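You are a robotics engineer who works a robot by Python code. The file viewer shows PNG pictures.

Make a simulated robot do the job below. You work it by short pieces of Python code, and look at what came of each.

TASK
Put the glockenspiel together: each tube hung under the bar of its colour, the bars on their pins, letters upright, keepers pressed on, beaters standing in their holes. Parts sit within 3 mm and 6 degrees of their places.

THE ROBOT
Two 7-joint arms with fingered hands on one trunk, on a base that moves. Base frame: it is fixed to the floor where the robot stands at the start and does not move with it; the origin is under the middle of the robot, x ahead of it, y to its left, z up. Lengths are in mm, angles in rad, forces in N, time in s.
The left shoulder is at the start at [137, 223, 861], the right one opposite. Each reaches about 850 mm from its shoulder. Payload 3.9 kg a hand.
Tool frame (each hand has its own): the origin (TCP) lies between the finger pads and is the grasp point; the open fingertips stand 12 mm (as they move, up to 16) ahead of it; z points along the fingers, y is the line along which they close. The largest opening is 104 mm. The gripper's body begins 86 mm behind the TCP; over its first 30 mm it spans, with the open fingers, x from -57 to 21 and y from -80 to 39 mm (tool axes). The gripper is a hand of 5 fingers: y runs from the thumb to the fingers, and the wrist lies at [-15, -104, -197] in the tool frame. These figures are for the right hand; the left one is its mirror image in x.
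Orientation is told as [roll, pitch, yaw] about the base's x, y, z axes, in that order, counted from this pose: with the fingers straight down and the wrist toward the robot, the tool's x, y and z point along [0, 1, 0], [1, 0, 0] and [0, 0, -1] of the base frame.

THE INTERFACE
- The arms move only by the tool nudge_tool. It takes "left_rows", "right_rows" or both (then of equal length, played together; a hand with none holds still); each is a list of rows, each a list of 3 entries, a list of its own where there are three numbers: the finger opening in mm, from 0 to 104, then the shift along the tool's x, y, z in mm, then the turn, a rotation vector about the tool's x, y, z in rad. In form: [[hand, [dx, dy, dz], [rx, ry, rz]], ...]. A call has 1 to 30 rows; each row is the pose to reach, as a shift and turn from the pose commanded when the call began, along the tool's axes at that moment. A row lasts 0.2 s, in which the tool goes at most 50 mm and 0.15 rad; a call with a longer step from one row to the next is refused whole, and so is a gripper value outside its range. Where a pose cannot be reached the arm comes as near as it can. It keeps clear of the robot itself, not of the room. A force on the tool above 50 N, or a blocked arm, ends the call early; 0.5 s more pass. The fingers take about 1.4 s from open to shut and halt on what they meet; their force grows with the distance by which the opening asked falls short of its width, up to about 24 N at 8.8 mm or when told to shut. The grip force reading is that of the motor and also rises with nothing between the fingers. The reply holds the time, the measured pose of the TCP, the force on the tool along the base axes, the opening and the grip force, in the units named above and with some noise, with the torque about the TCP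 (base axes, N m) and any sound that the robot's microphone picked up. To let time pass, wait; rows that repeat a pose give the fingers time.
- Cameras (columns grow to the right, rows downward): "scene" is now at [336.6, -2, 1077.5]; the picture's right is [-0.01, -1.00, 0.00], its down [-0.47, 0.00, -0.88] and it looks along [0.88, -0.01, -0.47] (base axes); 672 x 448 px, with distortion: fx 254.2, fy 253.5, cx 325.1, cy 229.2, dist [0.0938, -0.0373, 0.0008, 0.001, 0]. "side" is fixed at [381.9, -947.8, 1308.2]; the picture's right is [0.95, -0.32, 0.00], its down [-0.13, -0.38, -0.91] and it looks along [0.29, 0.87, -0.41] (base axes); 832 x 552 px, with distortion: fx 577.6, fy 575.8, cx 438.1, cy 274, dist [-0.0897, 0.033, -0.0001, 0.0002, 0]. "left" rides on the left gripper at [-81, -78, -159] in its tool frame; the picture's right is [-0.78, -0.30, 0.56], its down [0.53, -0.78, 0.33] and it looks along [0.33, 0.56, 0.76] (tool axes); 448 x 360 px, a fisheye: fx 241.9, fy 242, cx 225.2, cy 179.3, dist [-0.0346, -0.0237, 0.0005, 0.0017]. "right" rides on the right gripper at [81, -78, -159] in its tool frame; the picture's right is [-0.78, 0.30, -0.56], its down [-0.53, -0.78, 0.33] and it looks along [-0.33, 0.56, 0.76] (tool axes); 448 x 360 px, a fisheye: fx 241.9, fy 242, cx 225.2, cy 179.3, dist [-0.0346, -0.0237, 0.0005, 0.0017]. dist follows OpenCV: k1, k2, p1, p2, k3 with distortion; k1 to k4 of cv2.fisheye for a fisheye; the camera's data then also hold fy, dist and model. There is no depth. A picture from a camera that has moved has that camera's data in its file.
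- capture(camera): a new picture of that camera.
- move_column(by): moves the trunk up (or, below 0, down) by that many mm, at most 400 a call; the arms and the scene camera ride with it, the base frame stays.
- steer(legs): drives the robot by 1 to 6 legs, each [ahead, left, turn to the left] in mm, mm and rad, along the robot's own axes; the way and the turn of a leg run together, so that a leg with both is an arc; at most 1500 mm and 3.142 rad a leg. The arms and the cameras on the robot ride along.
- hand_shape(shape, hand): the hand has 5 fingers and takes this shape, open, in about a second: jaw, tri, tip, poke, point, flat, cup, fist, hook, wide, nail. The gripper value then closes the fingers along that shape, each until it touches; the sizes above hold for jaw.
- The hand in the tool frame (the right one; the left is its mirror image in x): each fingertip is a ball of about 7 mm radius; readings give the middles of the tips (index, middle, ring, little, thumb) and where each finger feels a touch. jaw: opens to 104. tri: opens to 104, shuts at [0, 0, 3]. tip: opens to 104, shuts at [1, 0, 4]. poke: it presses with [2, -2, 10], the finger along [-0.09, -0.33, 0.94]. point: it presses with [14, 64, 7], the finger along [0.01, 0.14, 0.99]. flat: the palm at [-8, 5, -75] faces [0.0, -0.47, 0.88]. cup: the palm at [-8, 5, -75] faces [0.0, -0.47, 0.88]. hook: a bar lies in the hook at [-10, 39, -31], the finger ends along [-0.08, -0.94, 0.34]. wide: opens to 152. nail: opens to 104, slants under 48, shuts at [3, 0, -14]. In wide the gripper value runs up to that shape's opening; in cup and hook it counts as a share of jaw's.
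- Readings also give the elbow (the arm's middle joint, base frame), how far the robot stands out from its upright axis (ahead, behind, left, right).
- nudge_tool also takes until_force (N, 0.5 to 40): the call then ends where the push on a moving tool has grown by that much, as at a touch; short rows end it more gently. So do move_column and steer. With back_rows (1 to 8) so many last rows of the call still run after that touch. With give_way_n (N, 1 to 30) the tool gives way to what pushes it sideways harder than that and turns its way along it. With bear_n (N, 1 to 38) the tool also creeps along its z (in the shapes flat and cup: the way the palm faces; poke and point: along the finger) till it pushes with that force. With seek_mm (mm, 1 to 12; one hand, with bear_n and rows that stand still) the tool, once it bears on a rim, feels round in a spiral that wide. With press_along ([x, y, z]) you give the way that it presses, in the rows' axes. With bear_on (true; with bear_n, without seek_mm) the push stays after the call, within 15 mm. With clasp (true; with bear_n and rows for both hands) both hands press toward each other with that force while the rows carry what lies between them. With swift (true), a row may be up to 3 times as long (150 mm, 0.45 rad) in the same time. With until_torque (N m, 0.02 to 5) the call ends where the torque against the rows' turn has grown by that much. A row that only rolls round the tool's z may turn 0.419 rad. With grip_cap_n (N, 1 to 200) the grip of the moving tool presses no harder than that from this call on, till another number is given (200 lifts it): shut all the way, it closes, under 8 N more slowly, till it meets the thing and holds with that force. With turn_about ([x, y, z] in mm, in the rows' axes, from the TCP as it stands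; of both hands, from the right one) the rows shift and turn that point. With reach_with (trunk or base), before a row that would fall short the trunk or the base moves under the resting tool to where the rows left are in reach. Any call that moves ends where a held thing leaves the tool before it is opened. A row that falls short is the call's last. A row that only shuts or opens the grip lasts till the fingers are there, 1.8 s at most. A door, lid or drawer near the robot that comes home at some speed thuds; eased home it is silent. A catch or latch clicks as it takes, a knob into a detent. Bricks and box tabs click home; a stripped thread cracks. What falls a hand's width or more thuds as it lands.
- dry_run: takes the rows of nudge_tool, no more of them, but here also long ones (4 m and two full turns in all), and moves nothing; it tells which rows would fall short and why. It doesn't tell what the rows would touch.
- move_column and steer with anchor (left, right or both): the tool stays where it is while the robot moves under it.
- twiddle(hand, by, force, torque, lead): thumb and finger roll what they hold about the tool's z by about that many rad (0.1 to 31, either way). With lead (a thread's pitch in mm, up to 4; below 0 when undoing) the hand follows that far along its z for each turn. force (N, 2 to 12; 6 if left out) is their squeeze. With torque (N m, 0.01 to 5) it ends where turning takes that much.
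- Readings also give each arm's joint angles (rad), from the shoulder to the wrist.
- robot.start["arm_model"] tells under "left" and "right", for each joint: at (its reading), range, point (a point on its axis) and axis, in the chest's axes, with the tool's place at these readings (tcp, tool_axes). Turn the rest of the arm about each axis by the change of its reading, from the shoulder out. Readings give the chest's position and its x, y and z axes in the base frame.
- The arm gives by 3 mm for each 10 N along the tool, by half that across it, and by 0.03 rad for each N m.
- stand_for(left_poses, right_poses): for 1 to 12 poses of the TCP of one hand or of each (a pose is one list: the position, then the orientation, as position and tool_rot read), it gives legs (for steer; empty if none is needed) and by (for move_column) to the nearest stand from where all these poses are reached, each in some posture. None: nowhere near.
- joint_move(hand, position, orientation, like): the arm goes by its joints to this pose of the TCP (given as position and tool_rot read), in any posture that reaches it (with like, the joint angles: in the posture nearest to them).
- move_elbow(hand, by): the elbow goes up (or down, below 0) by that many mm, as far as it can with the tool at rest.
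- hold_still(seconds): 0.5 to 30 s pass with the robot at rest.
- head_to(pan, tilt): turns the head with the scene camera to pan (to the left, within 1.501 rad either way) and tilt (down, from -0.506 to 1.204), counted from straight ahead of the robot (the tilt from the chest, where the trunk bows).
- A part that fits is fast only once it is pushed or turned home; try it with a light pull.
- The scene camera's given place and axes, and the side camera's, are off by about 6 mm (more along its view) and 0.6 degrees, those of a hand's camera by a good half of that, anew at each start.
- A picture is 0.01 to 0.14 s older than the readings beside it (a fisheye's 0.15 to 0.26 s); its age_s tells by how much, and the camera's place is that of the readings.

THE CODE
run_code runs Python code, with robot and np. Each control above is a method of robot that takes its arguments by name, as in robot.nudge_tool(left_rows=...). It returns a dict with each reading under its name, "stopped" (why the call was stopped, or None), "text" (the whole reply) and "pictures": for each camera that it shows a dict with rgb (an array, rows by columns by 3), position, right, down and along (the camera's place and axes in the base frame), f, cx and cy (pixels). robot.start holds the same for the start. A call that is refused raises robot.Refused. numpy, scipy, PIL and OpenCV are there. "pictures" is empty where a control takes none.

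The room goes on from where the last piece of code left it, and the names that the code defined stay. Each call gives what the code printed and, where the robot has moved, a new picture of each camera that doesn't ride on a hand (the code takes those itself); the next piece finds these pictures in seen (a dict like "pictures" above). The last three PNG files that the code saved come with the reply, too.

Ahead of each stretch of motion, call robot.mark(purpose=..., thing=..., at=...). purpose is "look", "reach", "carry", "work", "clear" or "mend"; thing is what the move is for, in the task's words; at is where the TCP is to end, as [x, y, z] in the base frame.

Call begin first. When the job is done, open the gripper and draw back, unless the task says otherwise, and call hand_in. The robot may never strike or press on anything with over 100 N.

Request:
begin()

```text
The code runs in /workdir/runs/start0.
clock: 0.0
left_position: [555.4, 77.9, 1098.5]
left_tool_rot: [0.003, 0.001, 0.001]
left_force: [-0.5, -0.9, 0.2]
left_moment: [0.01, -0.02, -0.03]
left_grip_width: 103.7
left_grip_force: 0.0
left_shape: jaw
left_fingertips: [[-6.2, 57.4, 3.5], [10.4, 59.4, 3.7], [27.9, 60.8, 0.5], [43.0, 57.5, -19.0], [0.2, -59.1, 2.0]]
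left_joint angles: [2.766, 0.267, -1.14, 1.155, 1.45, -2.012, 0.878]
left_elbow: [372.9, 290.9, 1079.1]
right_position: [365.0, -285.9, 1168.2]
right_tool_rot: [0.002, 0.0, 0.002]
right_force: [0.2, -0.5, -1.0]
right_moment: [0.0, -0.01, -0.03]
right_grip_width: 103.5
right_grip_force: 0.0
right_shape: jaw
right_fingertips: [[5.9, 57.4, 3.2], [-10.4, 59.2, 3.1], [-28.7, 59.0, 0.3], [-42.8, 57.0, -18.9], [0.3, -58.7, 1.5]]
right_joint angles: [0.648, 2.496, 0.833, 1.304, 2.332, -1.85, 0.442]
right_elbow: [103.2, -407.6, 1131.4]
trunk travel left (down, up): [-25.0, 366.0]
robot x, y, heading: [-3.7, 1.9, -0.0]
stands out: [631.0, 462.0, 370.0, 488.0]
chest position: [103.0, -1.1, 877.9]
chest axes: [[0.8899, 0.0004, -0.4561], [0.0, 1.0, 0.0009], [0.4561, -0.0008, 0.8899]]
head pan, tilt: [-0.012, 0.021]
at 0 s; pictures: scene, side
```

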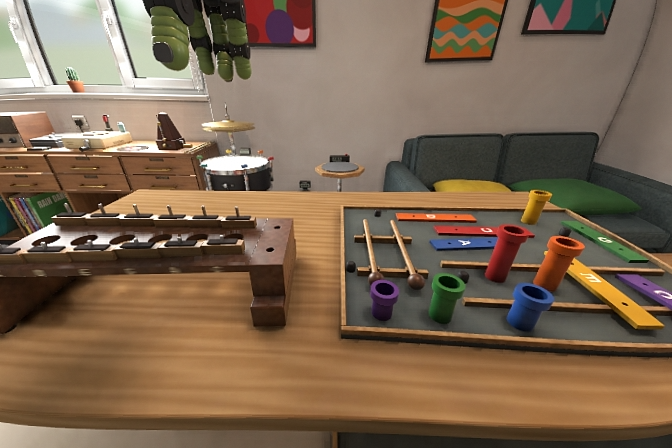

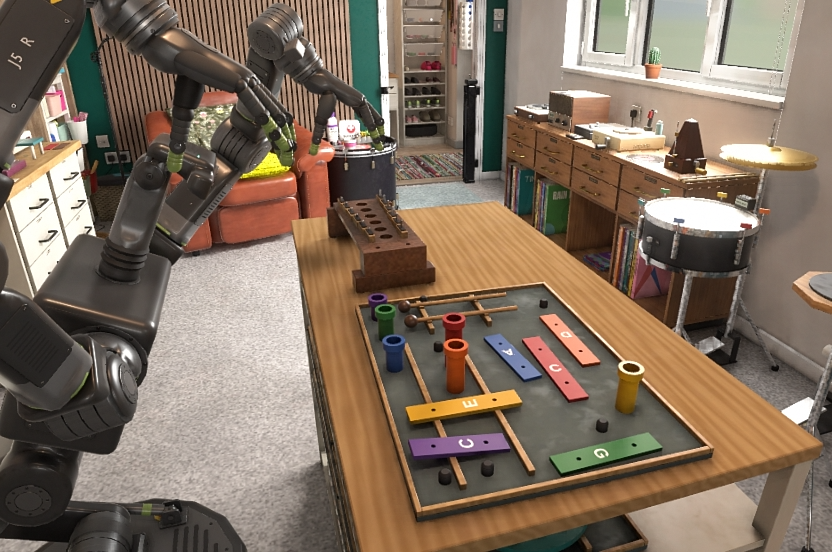

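```python
import cv2, json
from PIL import Image
print(robot.start.keys())
print(robot.start['text'])
print(json.dumps(robot.start['arm_model'], default=lambda o: np.asarray(o).tolist()))
for k,p in robot.start['pictures'].items():
    print(k, {a:(b if a!='rgb' else b.shape) for a,b in p.items()})
def save(p,name,box=None,s=2):
    im=p['rgb'] if isinstance(p,dict) else p
    if box: im=im[box[1]:box[3],box[0]:box[2]]
    im=cv2.resize(im,None,fx=s,fy=s,interpolation=cv2.INTER_CUBIC)
    Image.fromarray(im).save(name)
P0=robot.start['pictures']
save(P0['scene'],'a.png',(0,170,336,350),4)
save(P0['scene'],'b.png',(330,170,672,370),4)
save(P0['side'],'c.png',(300,180,740,530),3)
```

```text
dict_keys(['stopped', 'text', 'clock', 'left_position', 'left_tool_rot', 'left_force', 'left_moment', 'left_grip_width', 'left_grip_force', 'left_shape', 'left_fingertips', 'left_joint angles', 'left_elbow', 'right_position', 'right_tool_rot', 'right_force', 'right_moment', 'right_grip_width', 'right_grip_force', 'right_shape', 'right_fingertips', 'right_joint angles', 'right_elbow', 'trunk travel left (down, up)', 'robot x, y, heading', 'stands out', 'chest position', 'chest axes', 'head pan, tilt', 'pictures', 'arm_model'])
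clock: 0.0
left_position: [555.4, 77.9, 1098.5]
left_tool_rot: [0.003, 0.001, 0.001]
left_force: [-0.5, -0.9, 0.2]
left_moment: [0.01, -0.02, -0.03]
left_grip_width: 103.7
left_grip_force: 0.0
left_shape: jaw
left_fingertips: [[-6.2, 57.4, 3.5], [10.4, 59.4, 3.7], [27.9, 60.8, 0.5], [43.0, 57.5, -19.0], [0.2, -59.1, 2.0]]
left_joint angles: [2.766, 0.267, -1.14, 1.155, 1.45, -2.012, 0.878]
left_elbow: [372.9, 290.9, 1079.1]
right_position: [365.0, -285.9, 1168.2]
right_tool_rot: [0.002, 0.0, 0.002]
right_force: [0.2, -0.5, -1.0]
right_moment: [0.0, -0.01, -0.03]
right_grip_width: 103.5
right_grip_force: 0.0
right_shape: jaw
right_fingertips: [[5.9, 57.4, 3.2], [-10.4, 59.2, 3.1], [-28.7, 59.0, 0.3], [-42.8, 57.0, -18.9], [0.3, -58.7, 1.5]]
right_joint angles: [0.648, 2.496, 0.833, 1.304, 2.332, -1.85, 0.442]
right_elbow: [103.2, -407.6, 1131.4]
trunk travel left (down, up): [-25.0, 366.0]
robot x, y, heading: [-3.7, 1.9, -0.0]
stands out: [631.0, 462.0, 370.0, 488.0]
chest position: [103.0, -1.1, 877.9]
chest axes: [[0.8899, 0.0004, -0.4561], [0.0, 1.0, 0.0009], [0.4561, -0.0008, 0.8899]]
head pan, tilt: [-0.012, 0.021]
{"left": {"at": [2.76547, 0.26634, -1.1397, 1.15471, 1.45037, -2.01271, 0.87755], "range": [[-1.15192, 2.96706], [-0.40143, 2.56563], [-2.56563, 2.56563], [0.03491, 2.51327], [-2.86234, 2.86234], [-2.00713, 2.00713], [-3.00197, 3.00197]], "point": [[37.5, 154.3, -0.3], [37.5, 223.8, -0.4], [72.1, 249.7, 87.9], [146.8, 292.7, 301.4], [142.7, 237.4, 383.1], [115.1, 94.5, 528.4], [164.6, 94.5, 504.5]], "axis": [[-0.0004, -1.0, 0.0008], [-0.9311, 0.0007, 0.3648], [-0.352, -0.2637, -0.8981], [0.8858, -0.4038, -0.2287], [0.1343, 0.6948, -0.7066], [-0.3346, -0.6394, -0.6923], [-0.9006, 0.0006, 0.4347]], "slides": [false, false, false, false, false, false, false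], "tcp": [298.2, 79.3, 400.8], "tool_axes": [[0.0003, 1.0, -0.0007], [0.8892, 0.0001, 0.4576], [0.4576, -0.0008, -0.8892]]}, "right": {"at": [0.64734, 2.496, 0.83182, 1.30376, 2.33106, -1.84953, 0.44174], "range": [[-1.15192, 2.96706], [-0.40143, 2.56563], [-2.56563, 2.56563], [0.03491, 2.51327], [-2.86234, 2.86234], [-2.00713, 2.00713], [-3.00197, 3.00197]], "point": [[37.4, -152.8, -0.1], [37.4, -222.3, 0.0], [-10.2, -281.3, 62.5], [-115.8, -407.3, 223.7], [-113.9, -382.2, 319.2], [-87.2, -297.6, 504.7], [-37.7, -297.7, 480.8]], "axis": [[-0.0004, -1.0, 0.0008], [-0.796, -0.0002, -0.6053], [-0.4837, -0.601, 0.6363], [-0.8335, 0.5382, -0.1253], [0.13, 0.4115, 0.9021], [0.1852, -0.9039, 0.3856], [0.9007, -0.0009, -0.4345]], "slides": [false, false, false, false, false, false, false], "tcp": [96.0, -282.8, 377.2], "tool_axes": [[0.0007, 1.0, -0.0006], [0.889, -0.0003, 0.4578], [0.4578, -0.0008, -0.889]]}}
scene {'position': array([ 336.6,   -2. , 1077.5]), 'right': array([-0.0103, -0.9999,  0.0044]), 'down': array([-0.4743,  0.001 , -0.8804]), 'along': array([ 0.8803, -0.0111, -0.4743]), 'f': 254.2, 'cx': 325.1, 'cy': 229.2, 'fy': 253.5, 'dist': array([ 0.0938, -0.0373,  0.0008,  0.001 ,  0.    ]), 'model': 'radial', 'age_s': 0.078, 'rgb': (448, 672, 3)}
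right {'position': array([ 286.6, -201.9, 1327. ]), 'right': array([ 0.2965, -0.7765,  0.5561]), 'down': array([-0.7773, -0.5345, -0.3318]), 'along': array([ 0.5549, -0.3339, -0.762 ]), 'f': 241.9, 'cx': 225.2, 'cy': 179.3, 'fy': 242.0, 'dist': array([-0.0346, -0.0237,  0.0005,  0.0017]), 'model': 'fisheye', 'age_s': 0.197, 'rgb': (360, 448, 3)}
left {'position': array([ 477. ,   -4.9, 1255. ]), 'right': array([-0.2965, -0.7757, -0.5572]), 'down': array([-0.7761,  0.5357, -0.3328]), 'along': array([ 0.5566,  0.3338, -0.7608]), 'f': 241.9, 'cx': 225.2, 'cy': 179.3, 'fy': 242.0, 'dist': array([-0.0346, -0.0237,  0.0005,  0.0017]), 'model': 'fisheye', 'age_s': 0.209, 'rgb': (360, 448, 3)}
side {'position': array([ 381.9, -947.8, 1308.2]), 'right': array([ 0.9486, -0.3165,  0.    ]), 'down': array([-0.1282, -0.3843, -0.9143]), 'along': array([ 0.2894,  0.8672, -0.4051]), 'f': 577.6, 'cx': 438.1, 'cy': 274.0, 'fy': 575.8, 'dist': array([-0.0897,  0.033 , -0.0001,  0.0002,  0.    ]), 'model': 'radial', 'age_s': 0.093, 'rgb': (552, 832, 3)}
at 0 s; pictures: a.png, b.png, c.png
```

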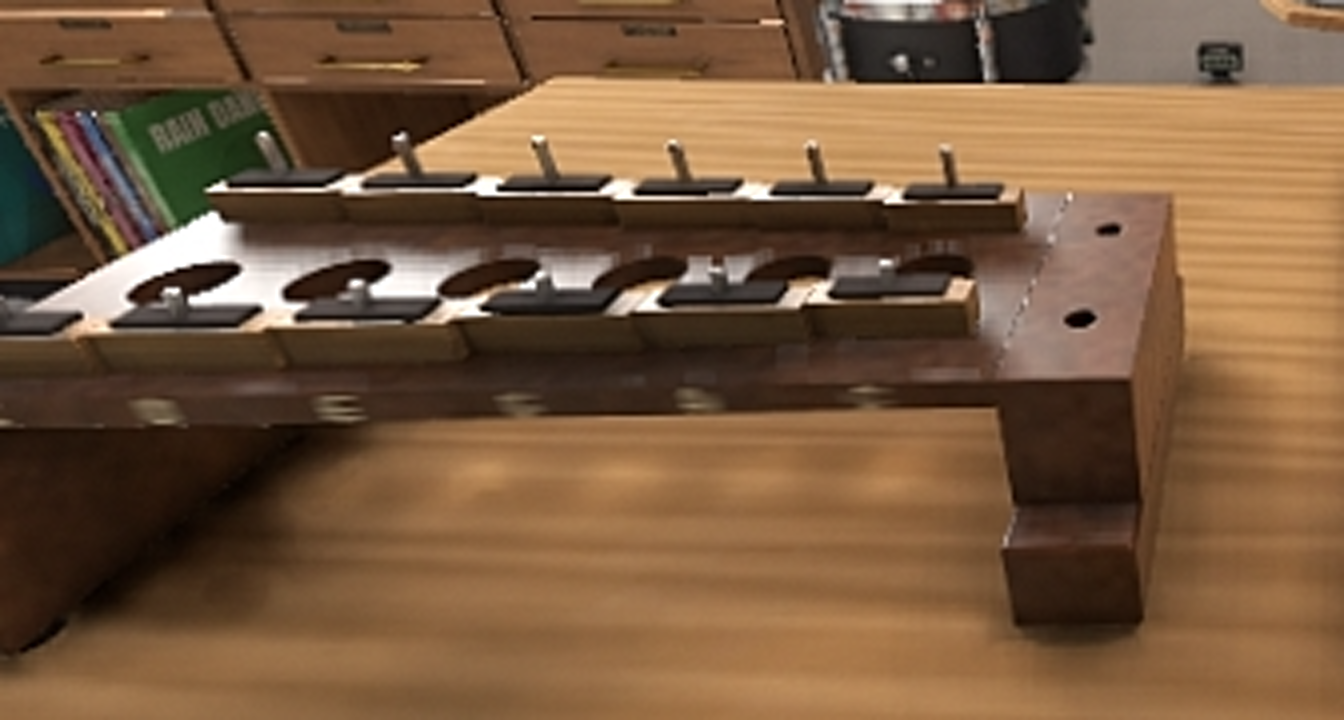

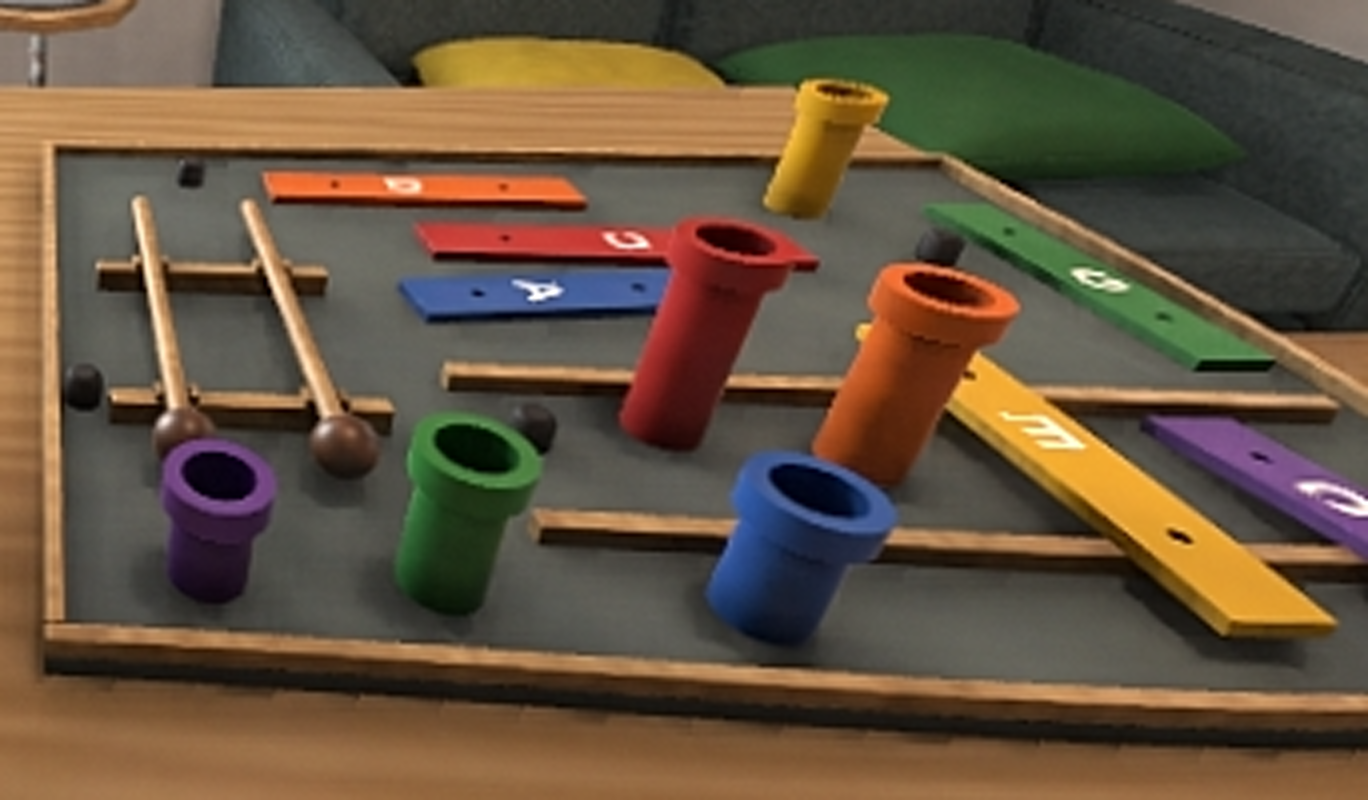

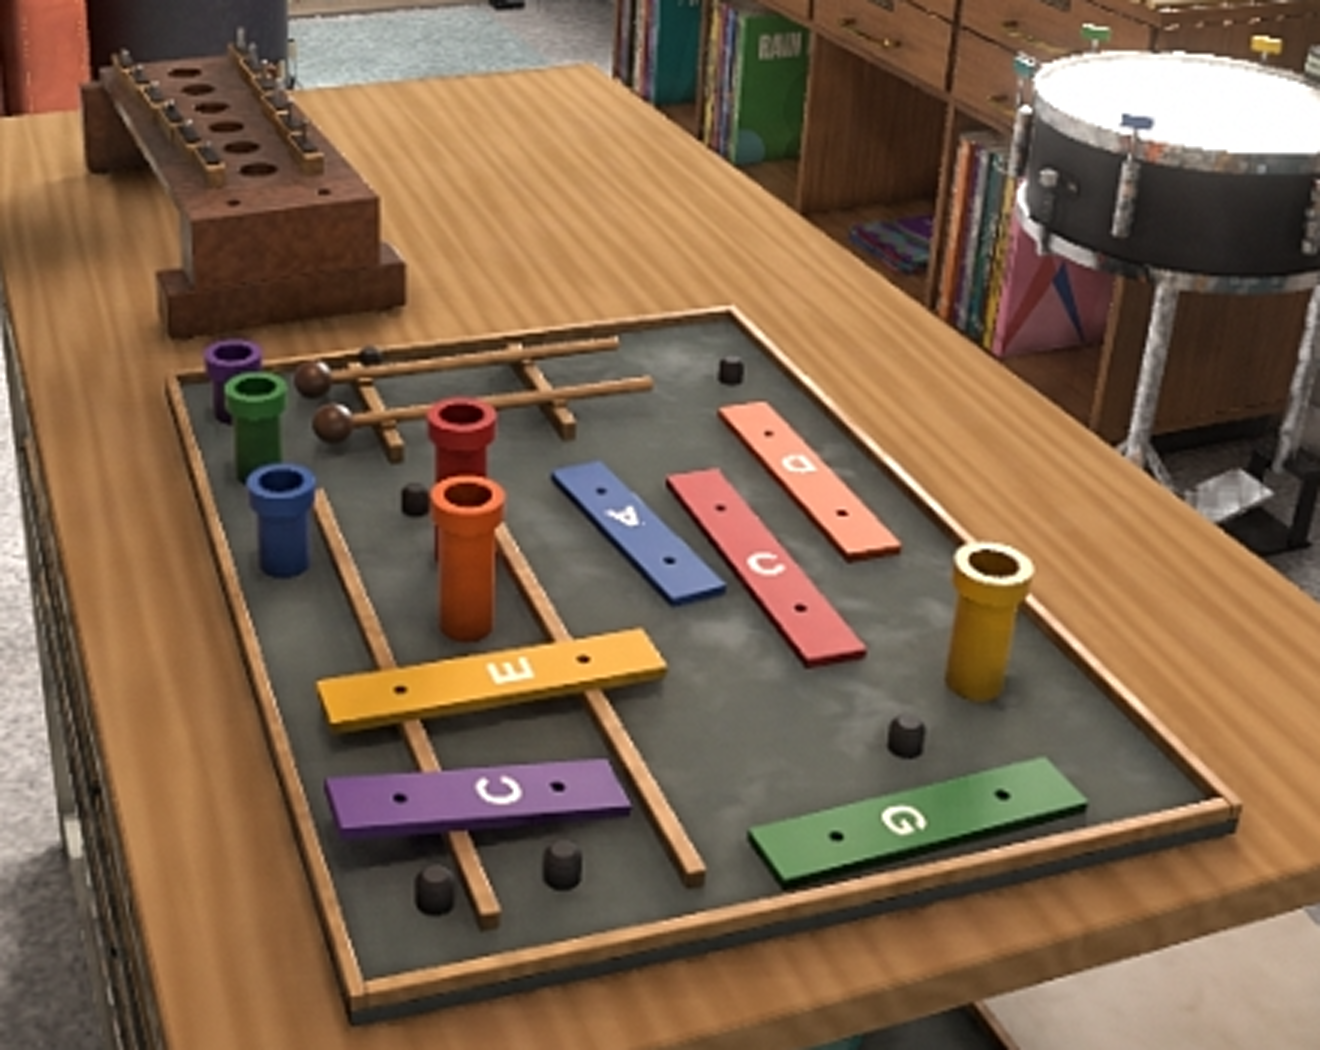

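```python
save(P0['left'],'a.png',None,3)
save(P0['right'],'b.png',None,3)
save(P0['side'],'c.png',(310,185,450,305),8)
```

```text
at 0 s; pictures: a.png, b.png, c.png
```

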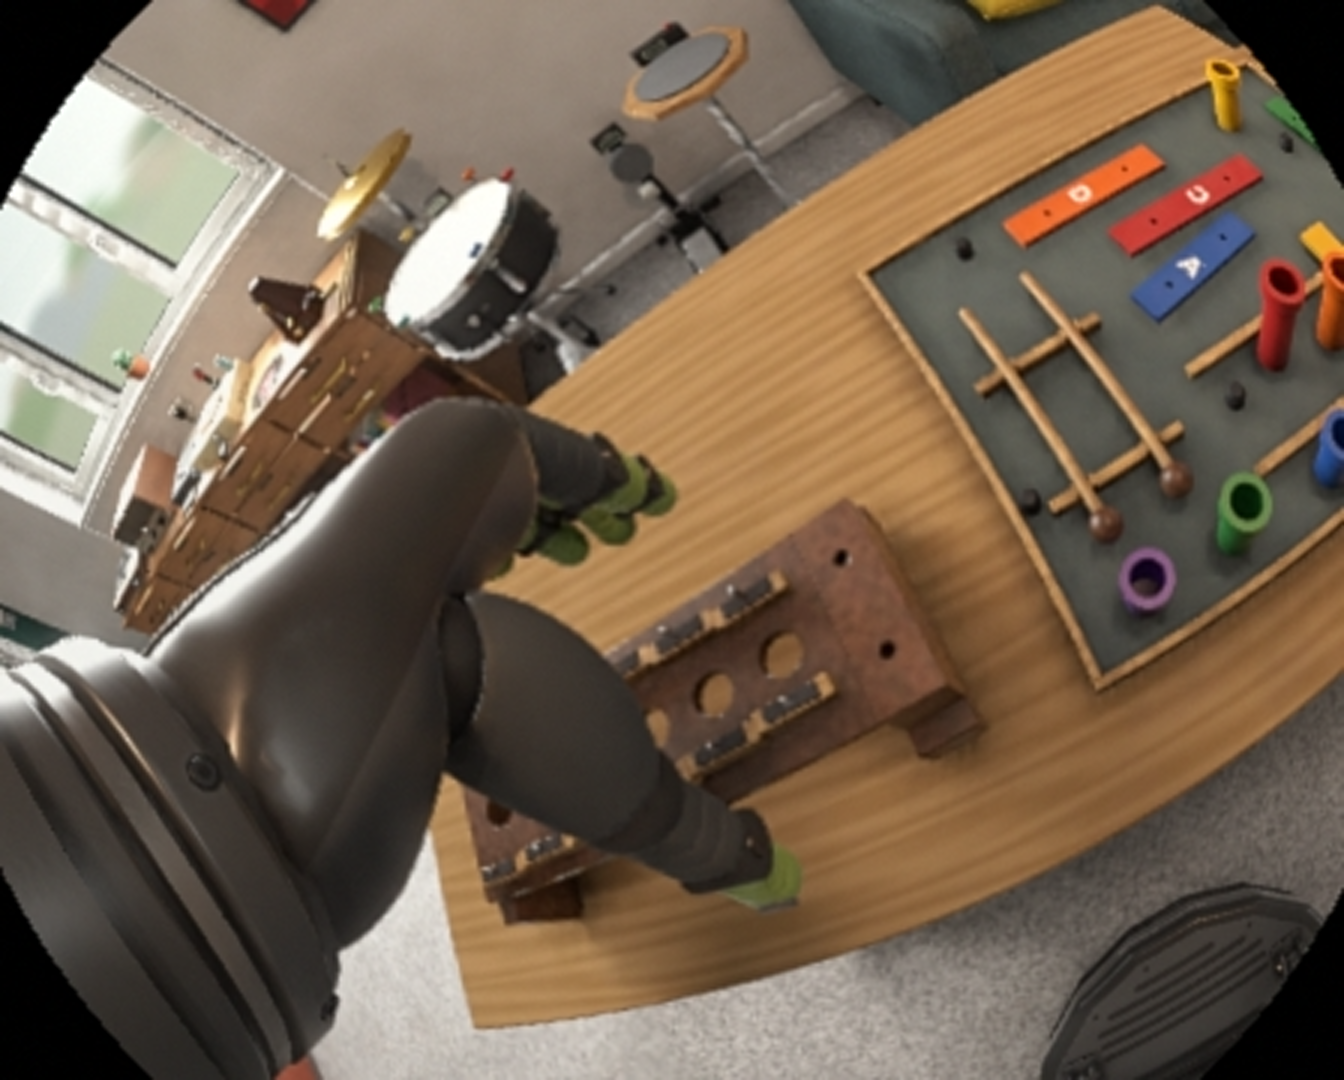

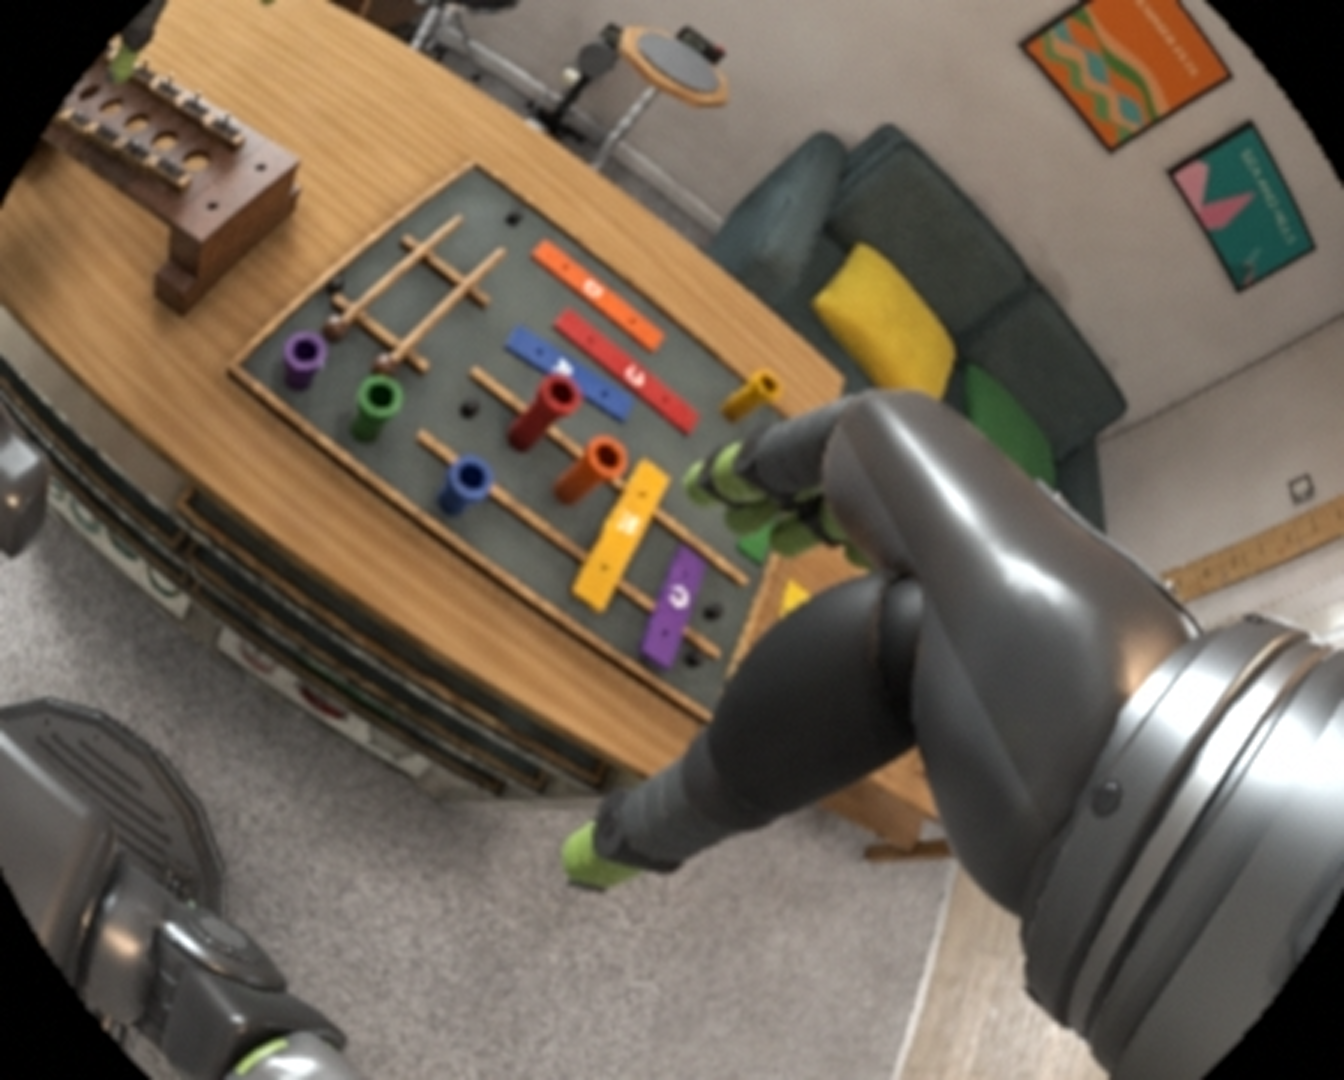

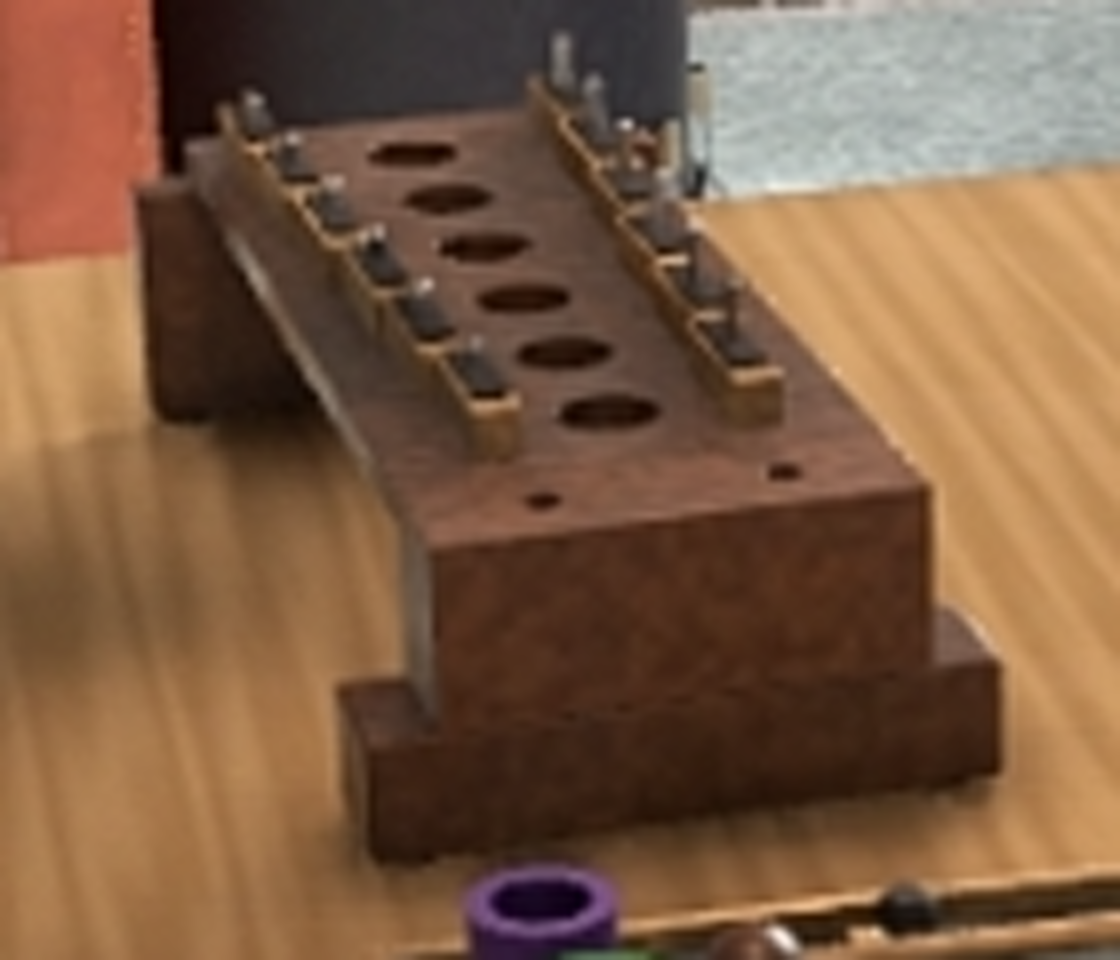

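```python
import time
from scipy.spatial.transform import Rotation as Rot
from scipy.optimize import least_squares
def camR(p): return np.array([p['right'],p['down'],p['along']],float)
def orthoR(p):
    U,S,Vt=np.linalg.svd(camR(p)); return U@Vt
def proj(p,X):
    X=np.atleast_2d(np.asarray(X,float))
    c=(X-p['position'])@orthoR(p).T
    d=p['dist']
    if p['model']=='fisheye':
        r=np.hypot(c[:,0],c[:,1]); th=np.arctan2(r,c[:,2])
        td=th*(1+d[0]*th**2+d[1]*th**4+d[2]*th**6+d[3]*th**8)
        s=td/np.maximum(r,1e-9)
        x=c[:,0]*s;y=c[:,1]*s
    else:
        a=c[:,0]/c[:,2];b=c[:,1]/c[:,2];r2=a*a+b*b
        k=1+d[0]*r2+d[1]*r2**2+d[4]*r2**3
        x=a*k+2*d[2]*a*b+d[3]*(r2+2*a*a); y=b*k+d[2]*(r2+2*b*b)+2*d[3]*a*b
    return np.stack([p['f']*x+p['cx'],p['fy']*y+p['cy']],1)
def ray(p,uv):
    uv=np.atleast_2d(np.asarray(uv,float))
    x=(uv[:,0]-p['cx'])/p['f']; y=(uv[:,1]-p['cy'])/p['fy']; d=p['dist']
    if p['model']=='fisheye':
        td=np.hypot(x,y); th=td.copy()
        for _ in range(30):
            f=th*(1+d[0]*th**2+d[1]*th**4+d[2]*th**6+d[3]*th**8)-td
            df=1+3*d[0]*th**2+5*d[1]*th**4+7*d[2]*th**6+9*d[3]*th**8
            th=th-f/df
        s=np.sin(th)/np.maximum(td,1e-9)
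        c=np.stack([x*s,y*s,np.cos(th)],1)
    else:
        a=x.copy();b=y.copy()
        for _ in range(60):
            r2=a*a+b*b;k=1+d[0]*r2+d[1]*r2**2+d[4]*r2**3
            a=(x-2*d[2]*a*b-d[3]*(r2+2*a*a))/k; b=(y-d[2]*(r2+2*b*b)-2*d[3]*a*b)/k
        c=np.stack([a,b,np.ones_like(a)],1); c/=np.linalg.norm(c,axis=1)[:,None]
    return c@orthoR(p)
def onz(p,uv,z):
    r=ray(p,uv); t=(z-p['position'][2])/r[:,2]
    return p['position']+r*t[:,None]
def tri(obs):
    A=np.zeros((3,3));b=np.zeros(3)
    for p,uv in obs:
        r=ray(p,uv)[0];M=np.eye(3)-np.outer(r,r);A+=M;b+=M@p['position']
    X=np.linalg.solve(A,b)
    return X,[np.round(proj(p,X)[0]-uv,1) for p,uv in obs]
def cap(cam,n=6):
    ims=[];ps=[]
    for i in range(n):
        p=robot.capture(camera=cam)['pictures'][cam]; ims.append(p['rgb'].astype(np.float32)); ps.append(p)
    q=dict(ps[-1]); q['rgb']=np.clip(np.mean(ims,0)+0.5,0,255).astype(np.uint8)
    for k in ['position','right','down','along']:
        q[k]=np.mean([x[k] for x in ps],0)
    q['spread']=np.std([x['position'] for x in ps],0)
    return q
def zoom(p,name,box,s=6,pts=None,grid=10,gamma=1.0):
    im=p['rgb'][box[1]:box[3],box[0]:box[2]]
    if gamma!=1: im=(255*(im/255.)**gamma).astype(np.uint8)
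    im=cv2.resize(im,None,fx=s,fy=s,interpolation=cv2.INTER_CUBIC).copy()
    f=lambda u,v:(int(round((u-box[0]+.5)*s-.5)),int(round((v-box[1]+.5)*s-.5)))
    if grid:
        for u in range((box[0]//grid+1)*grid,box[2],grid):
            x=f(u,0)[0]; cv2.line(im,(x,0),(x,8),(255,255,0),1)
            if u%(2*grid)==0: cv2.putText(im,str(u),(x-12,22),0,0.4,(255,255,0),1)
        for v in range((box[1]//grid+1)*grid,box[3],grid):
            y=f(0,v)[1]; cv2.line(im,(0,y),(8,y),(255,255,0),1)
            if v%(2*grid)==0: cv2.putText(im,str(v),(10,y+4),0,0.4,(255,255,0),1)
    if pts is not None:
        for u,v in pts:
            if abs(u)<5000 and abs(v)<5000: cv2.circle(im,f(u,v),1,(0,255,255),-1)
    if name: Image.fromarray(im).save(name)
    return im
def unz(box,s,x,y): return np.array([box[0]+(x+.5)/s-.5, box[1]+(y+.5)/s-.5])
np.set_printoptions(precision=2,suppress=True,linewidth=160)
t=time.time()
A0={c:cap(c,8) for c in ['scene','side','left','right']}
print(time.time()-t)
for c in A0: print(c,A0[c]['position'],A0[c]['spread'])
zoom(A0['scene'],'a.png',(0,190,170,300),8)
zoom(A0['scene'],'b.png',(150,190,320,335),7)
zoom(A0['left'],'c.png',(140,150,340,320),6)
```

```text
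20.10437798500061
scene [ 336.6   -2.  1077.5] [0. 0. 0.]
side [ 381.9 -947.8 1308.2] [0. 0. 0.]
left [ 477.    -4.9 1255. ] [0. 0. 0.]
right [ 286.6 -201.9 1327. ] [0. 0. 0.]
at 0 s; pictures: a.png, b.png, c.png
```

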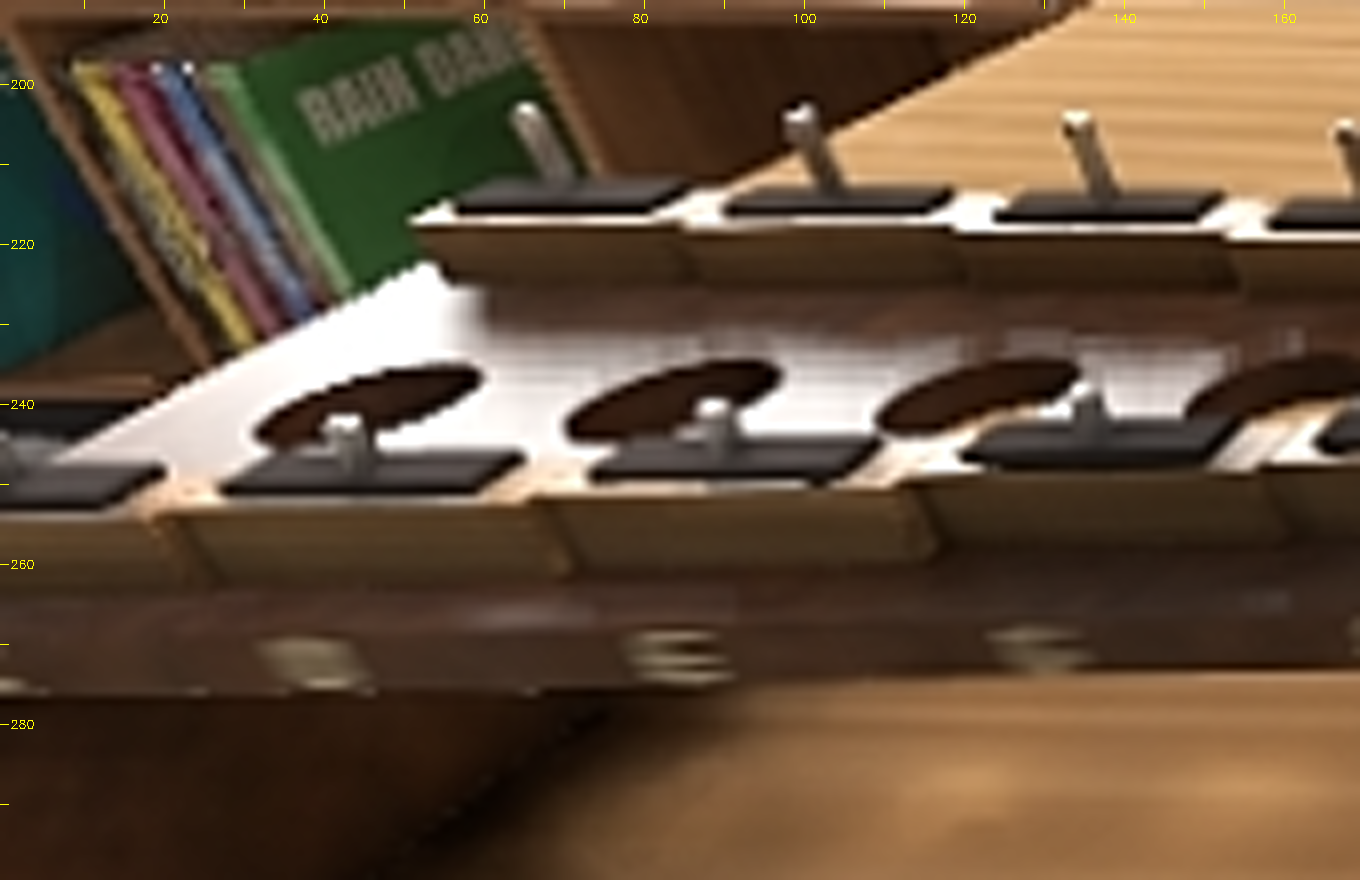

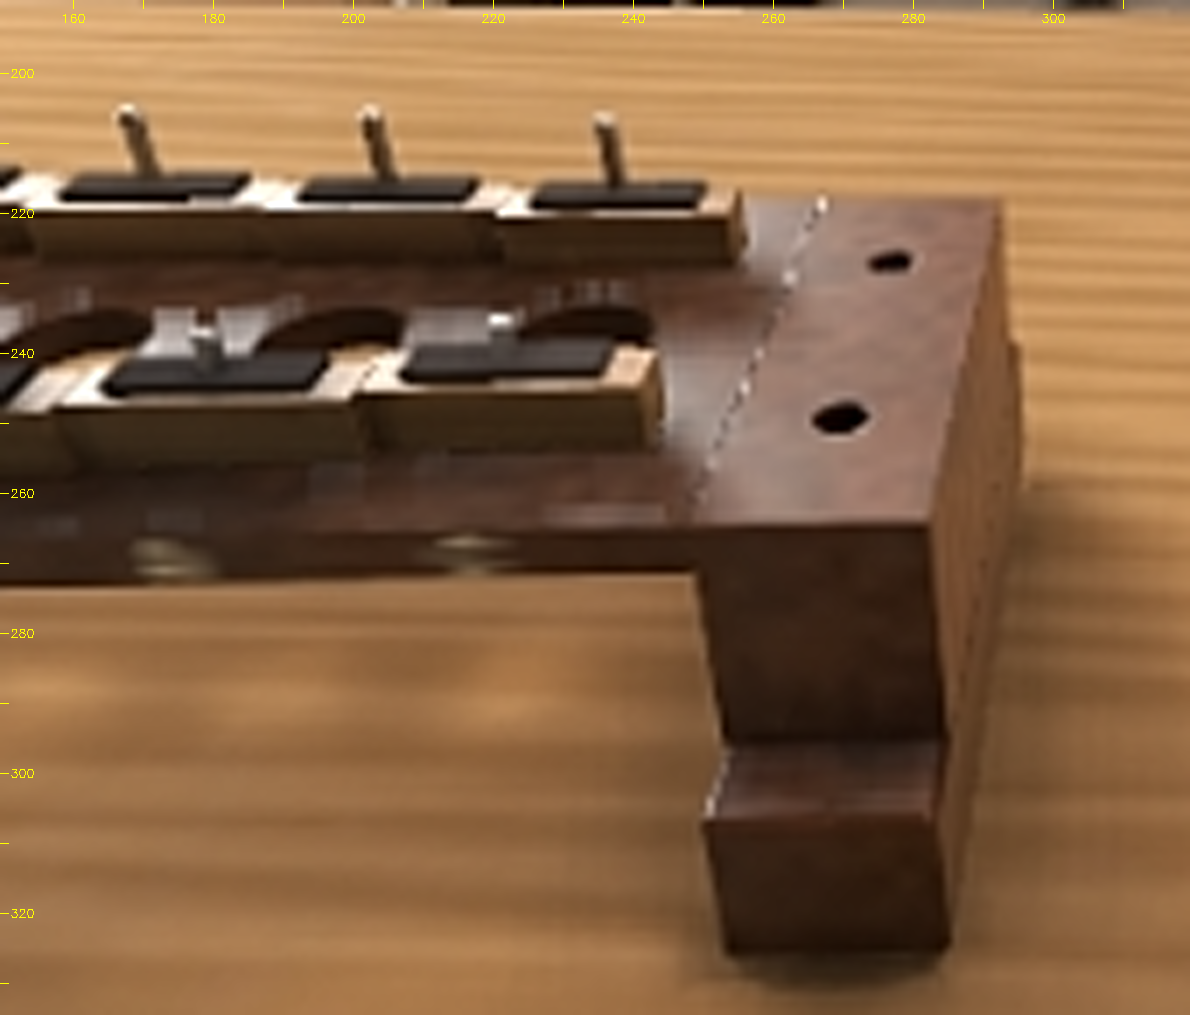

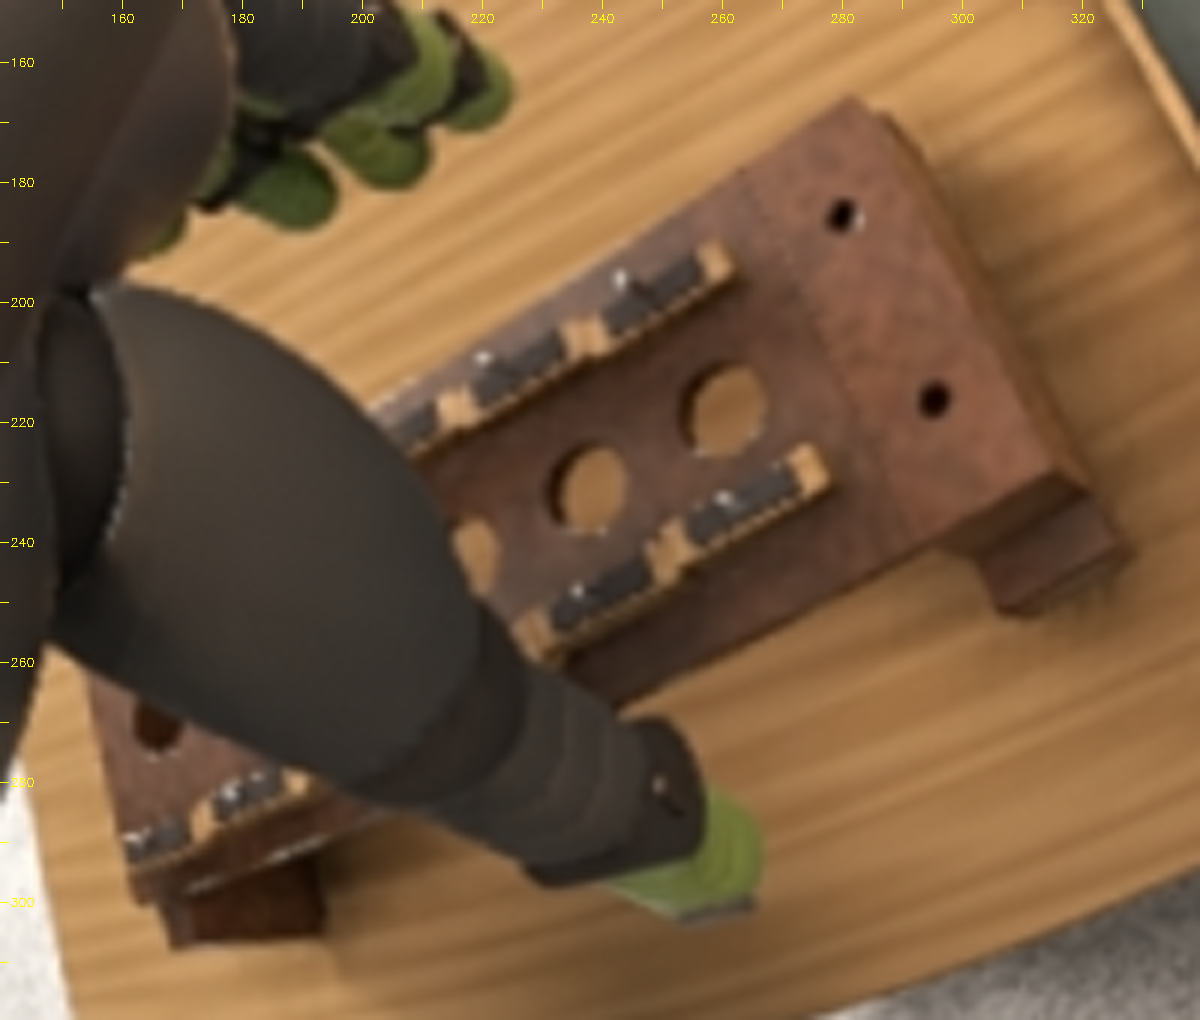

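```python
zoom(A0['scene'],'a.png',(335,185,510,345),7)
zoom(A0['scene'],'b.png',(490,185,672,345),7)
zoom(A0['left'],'c.png',(280,10,448,240),5)
```

```text
at 0 s; pictures: a.png, b.png, c.png
```

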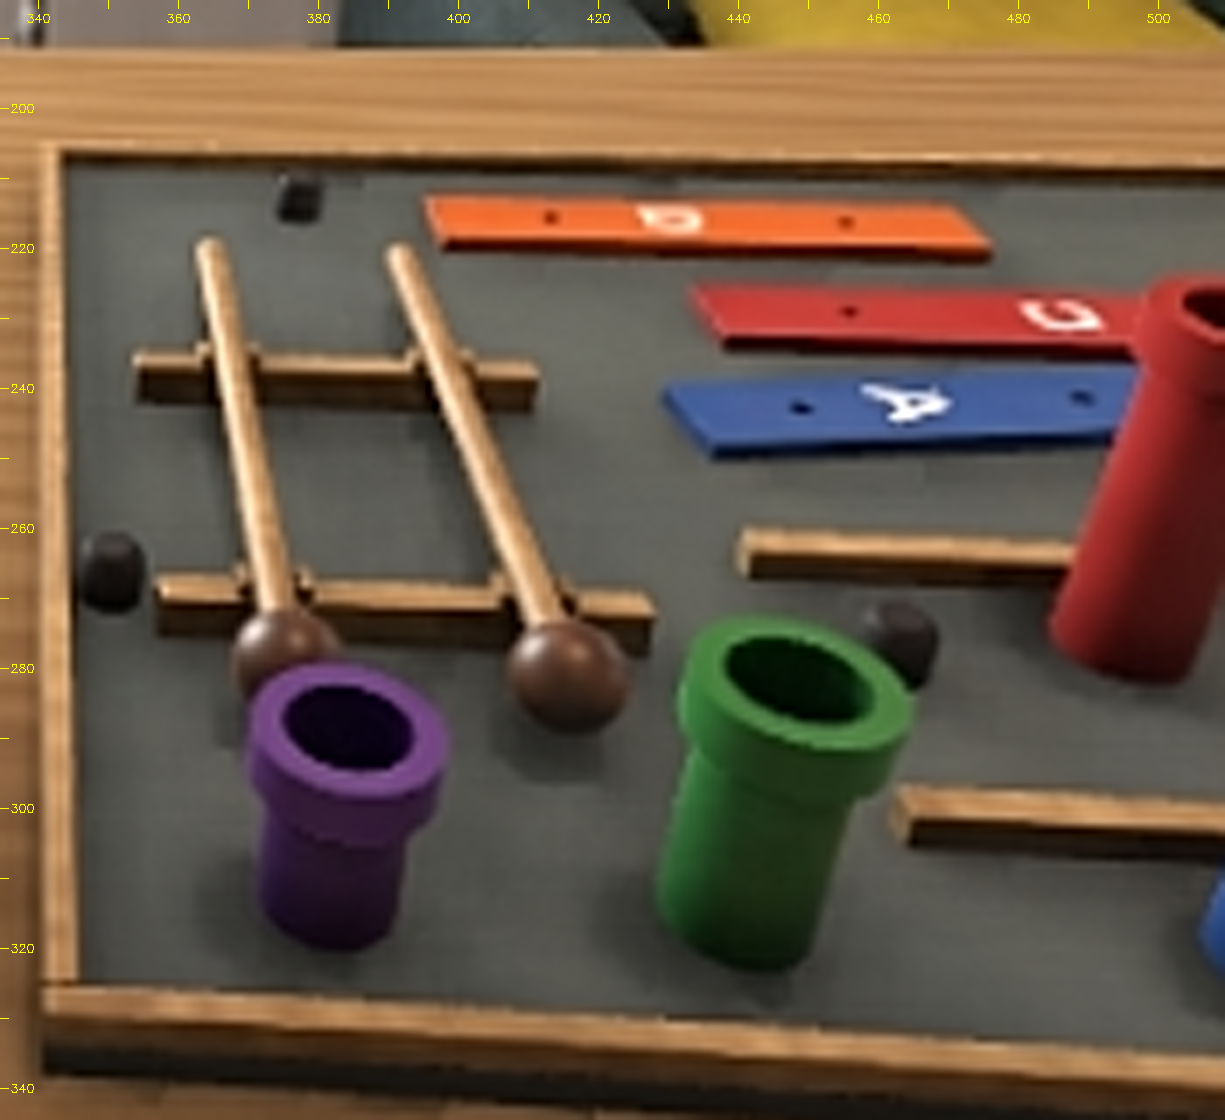

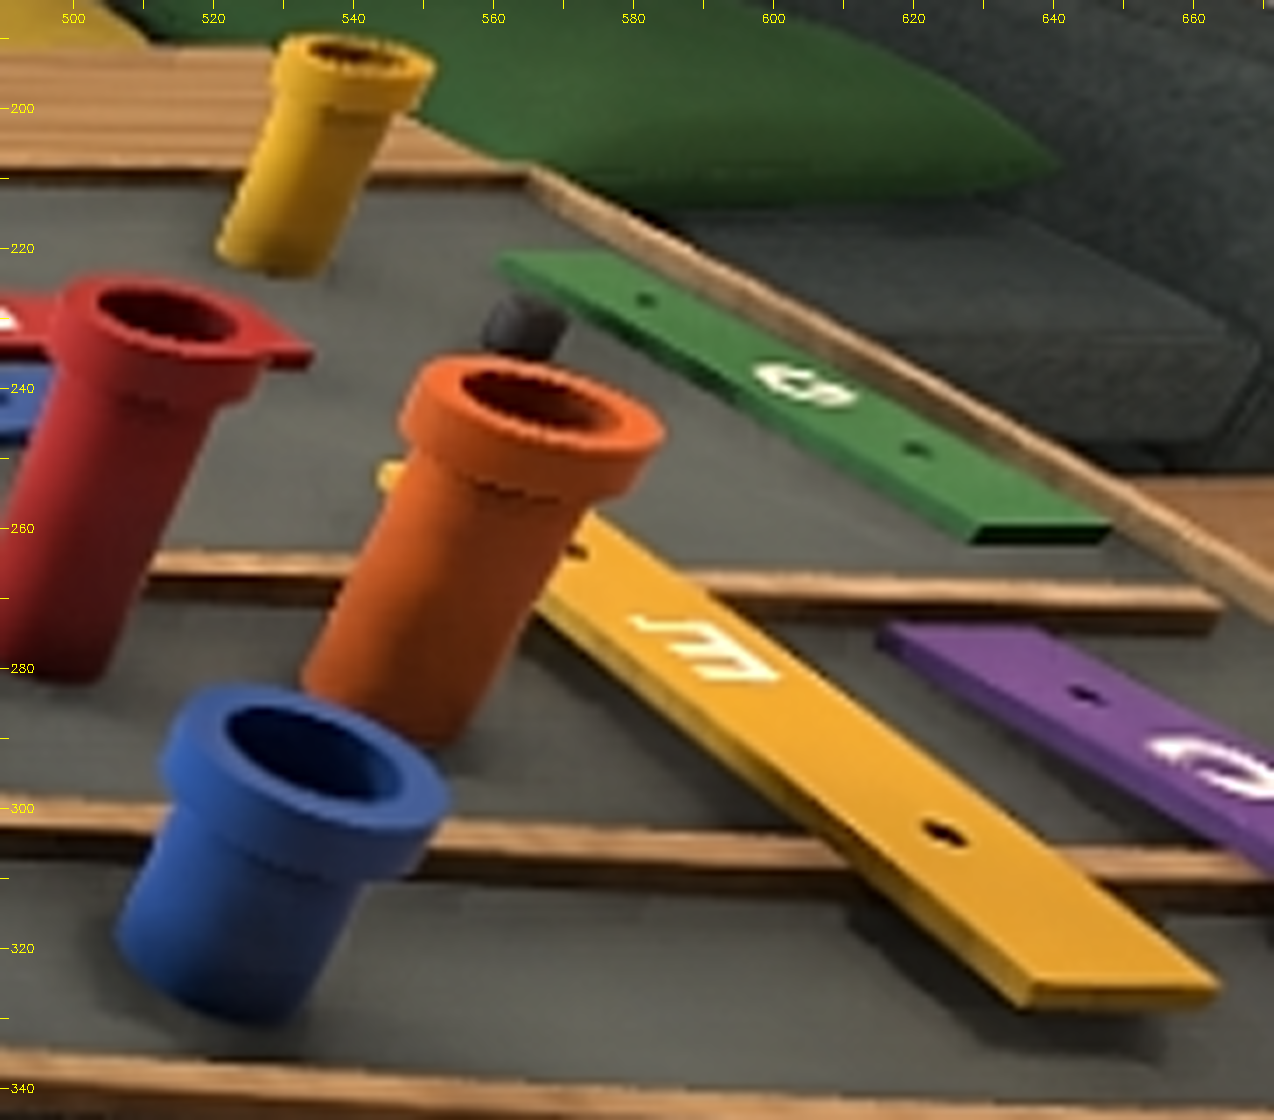

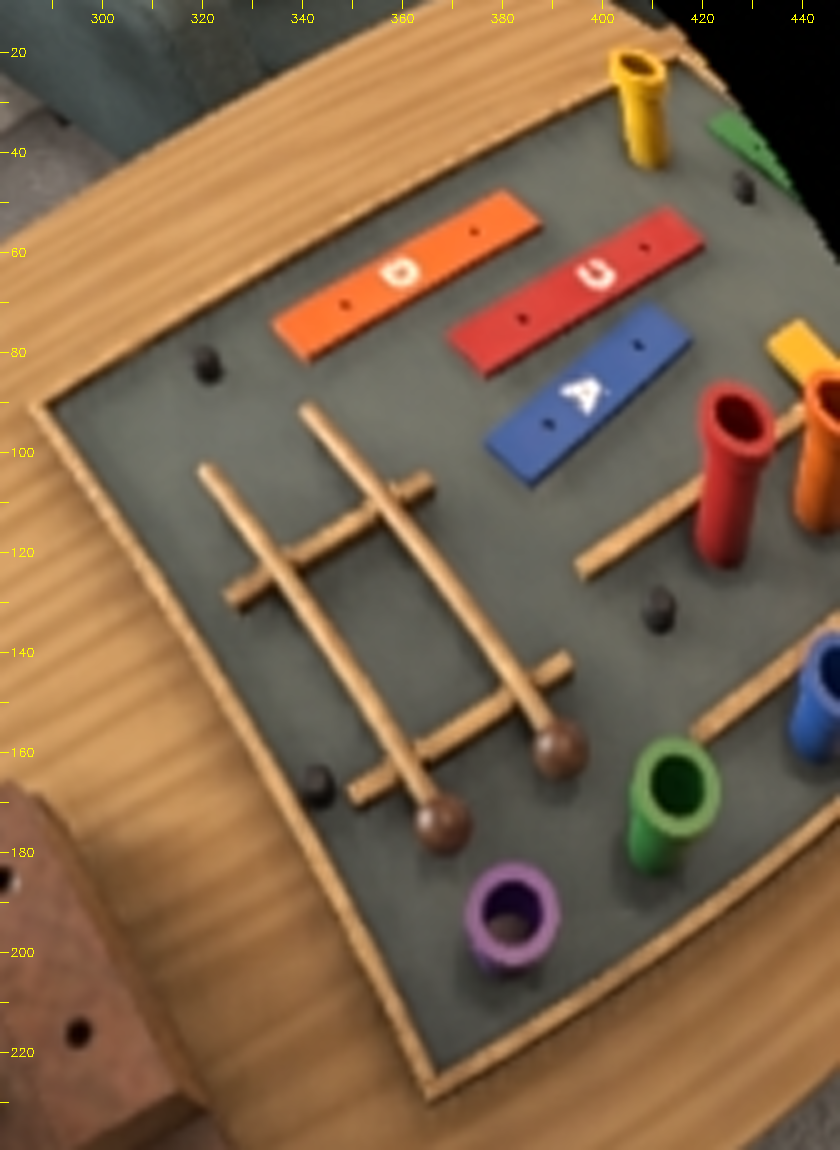

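```python
zoom(A0['side'],'a.png',(345,270,610,410),5)
zoom(A0['side'],'b.png',(390,350,720,530),4)
zoom(A0['right'],'c.png',(15,15,275,235),5)
```

```text
at 0 s; pictures: a.png, b.png, c.png
```

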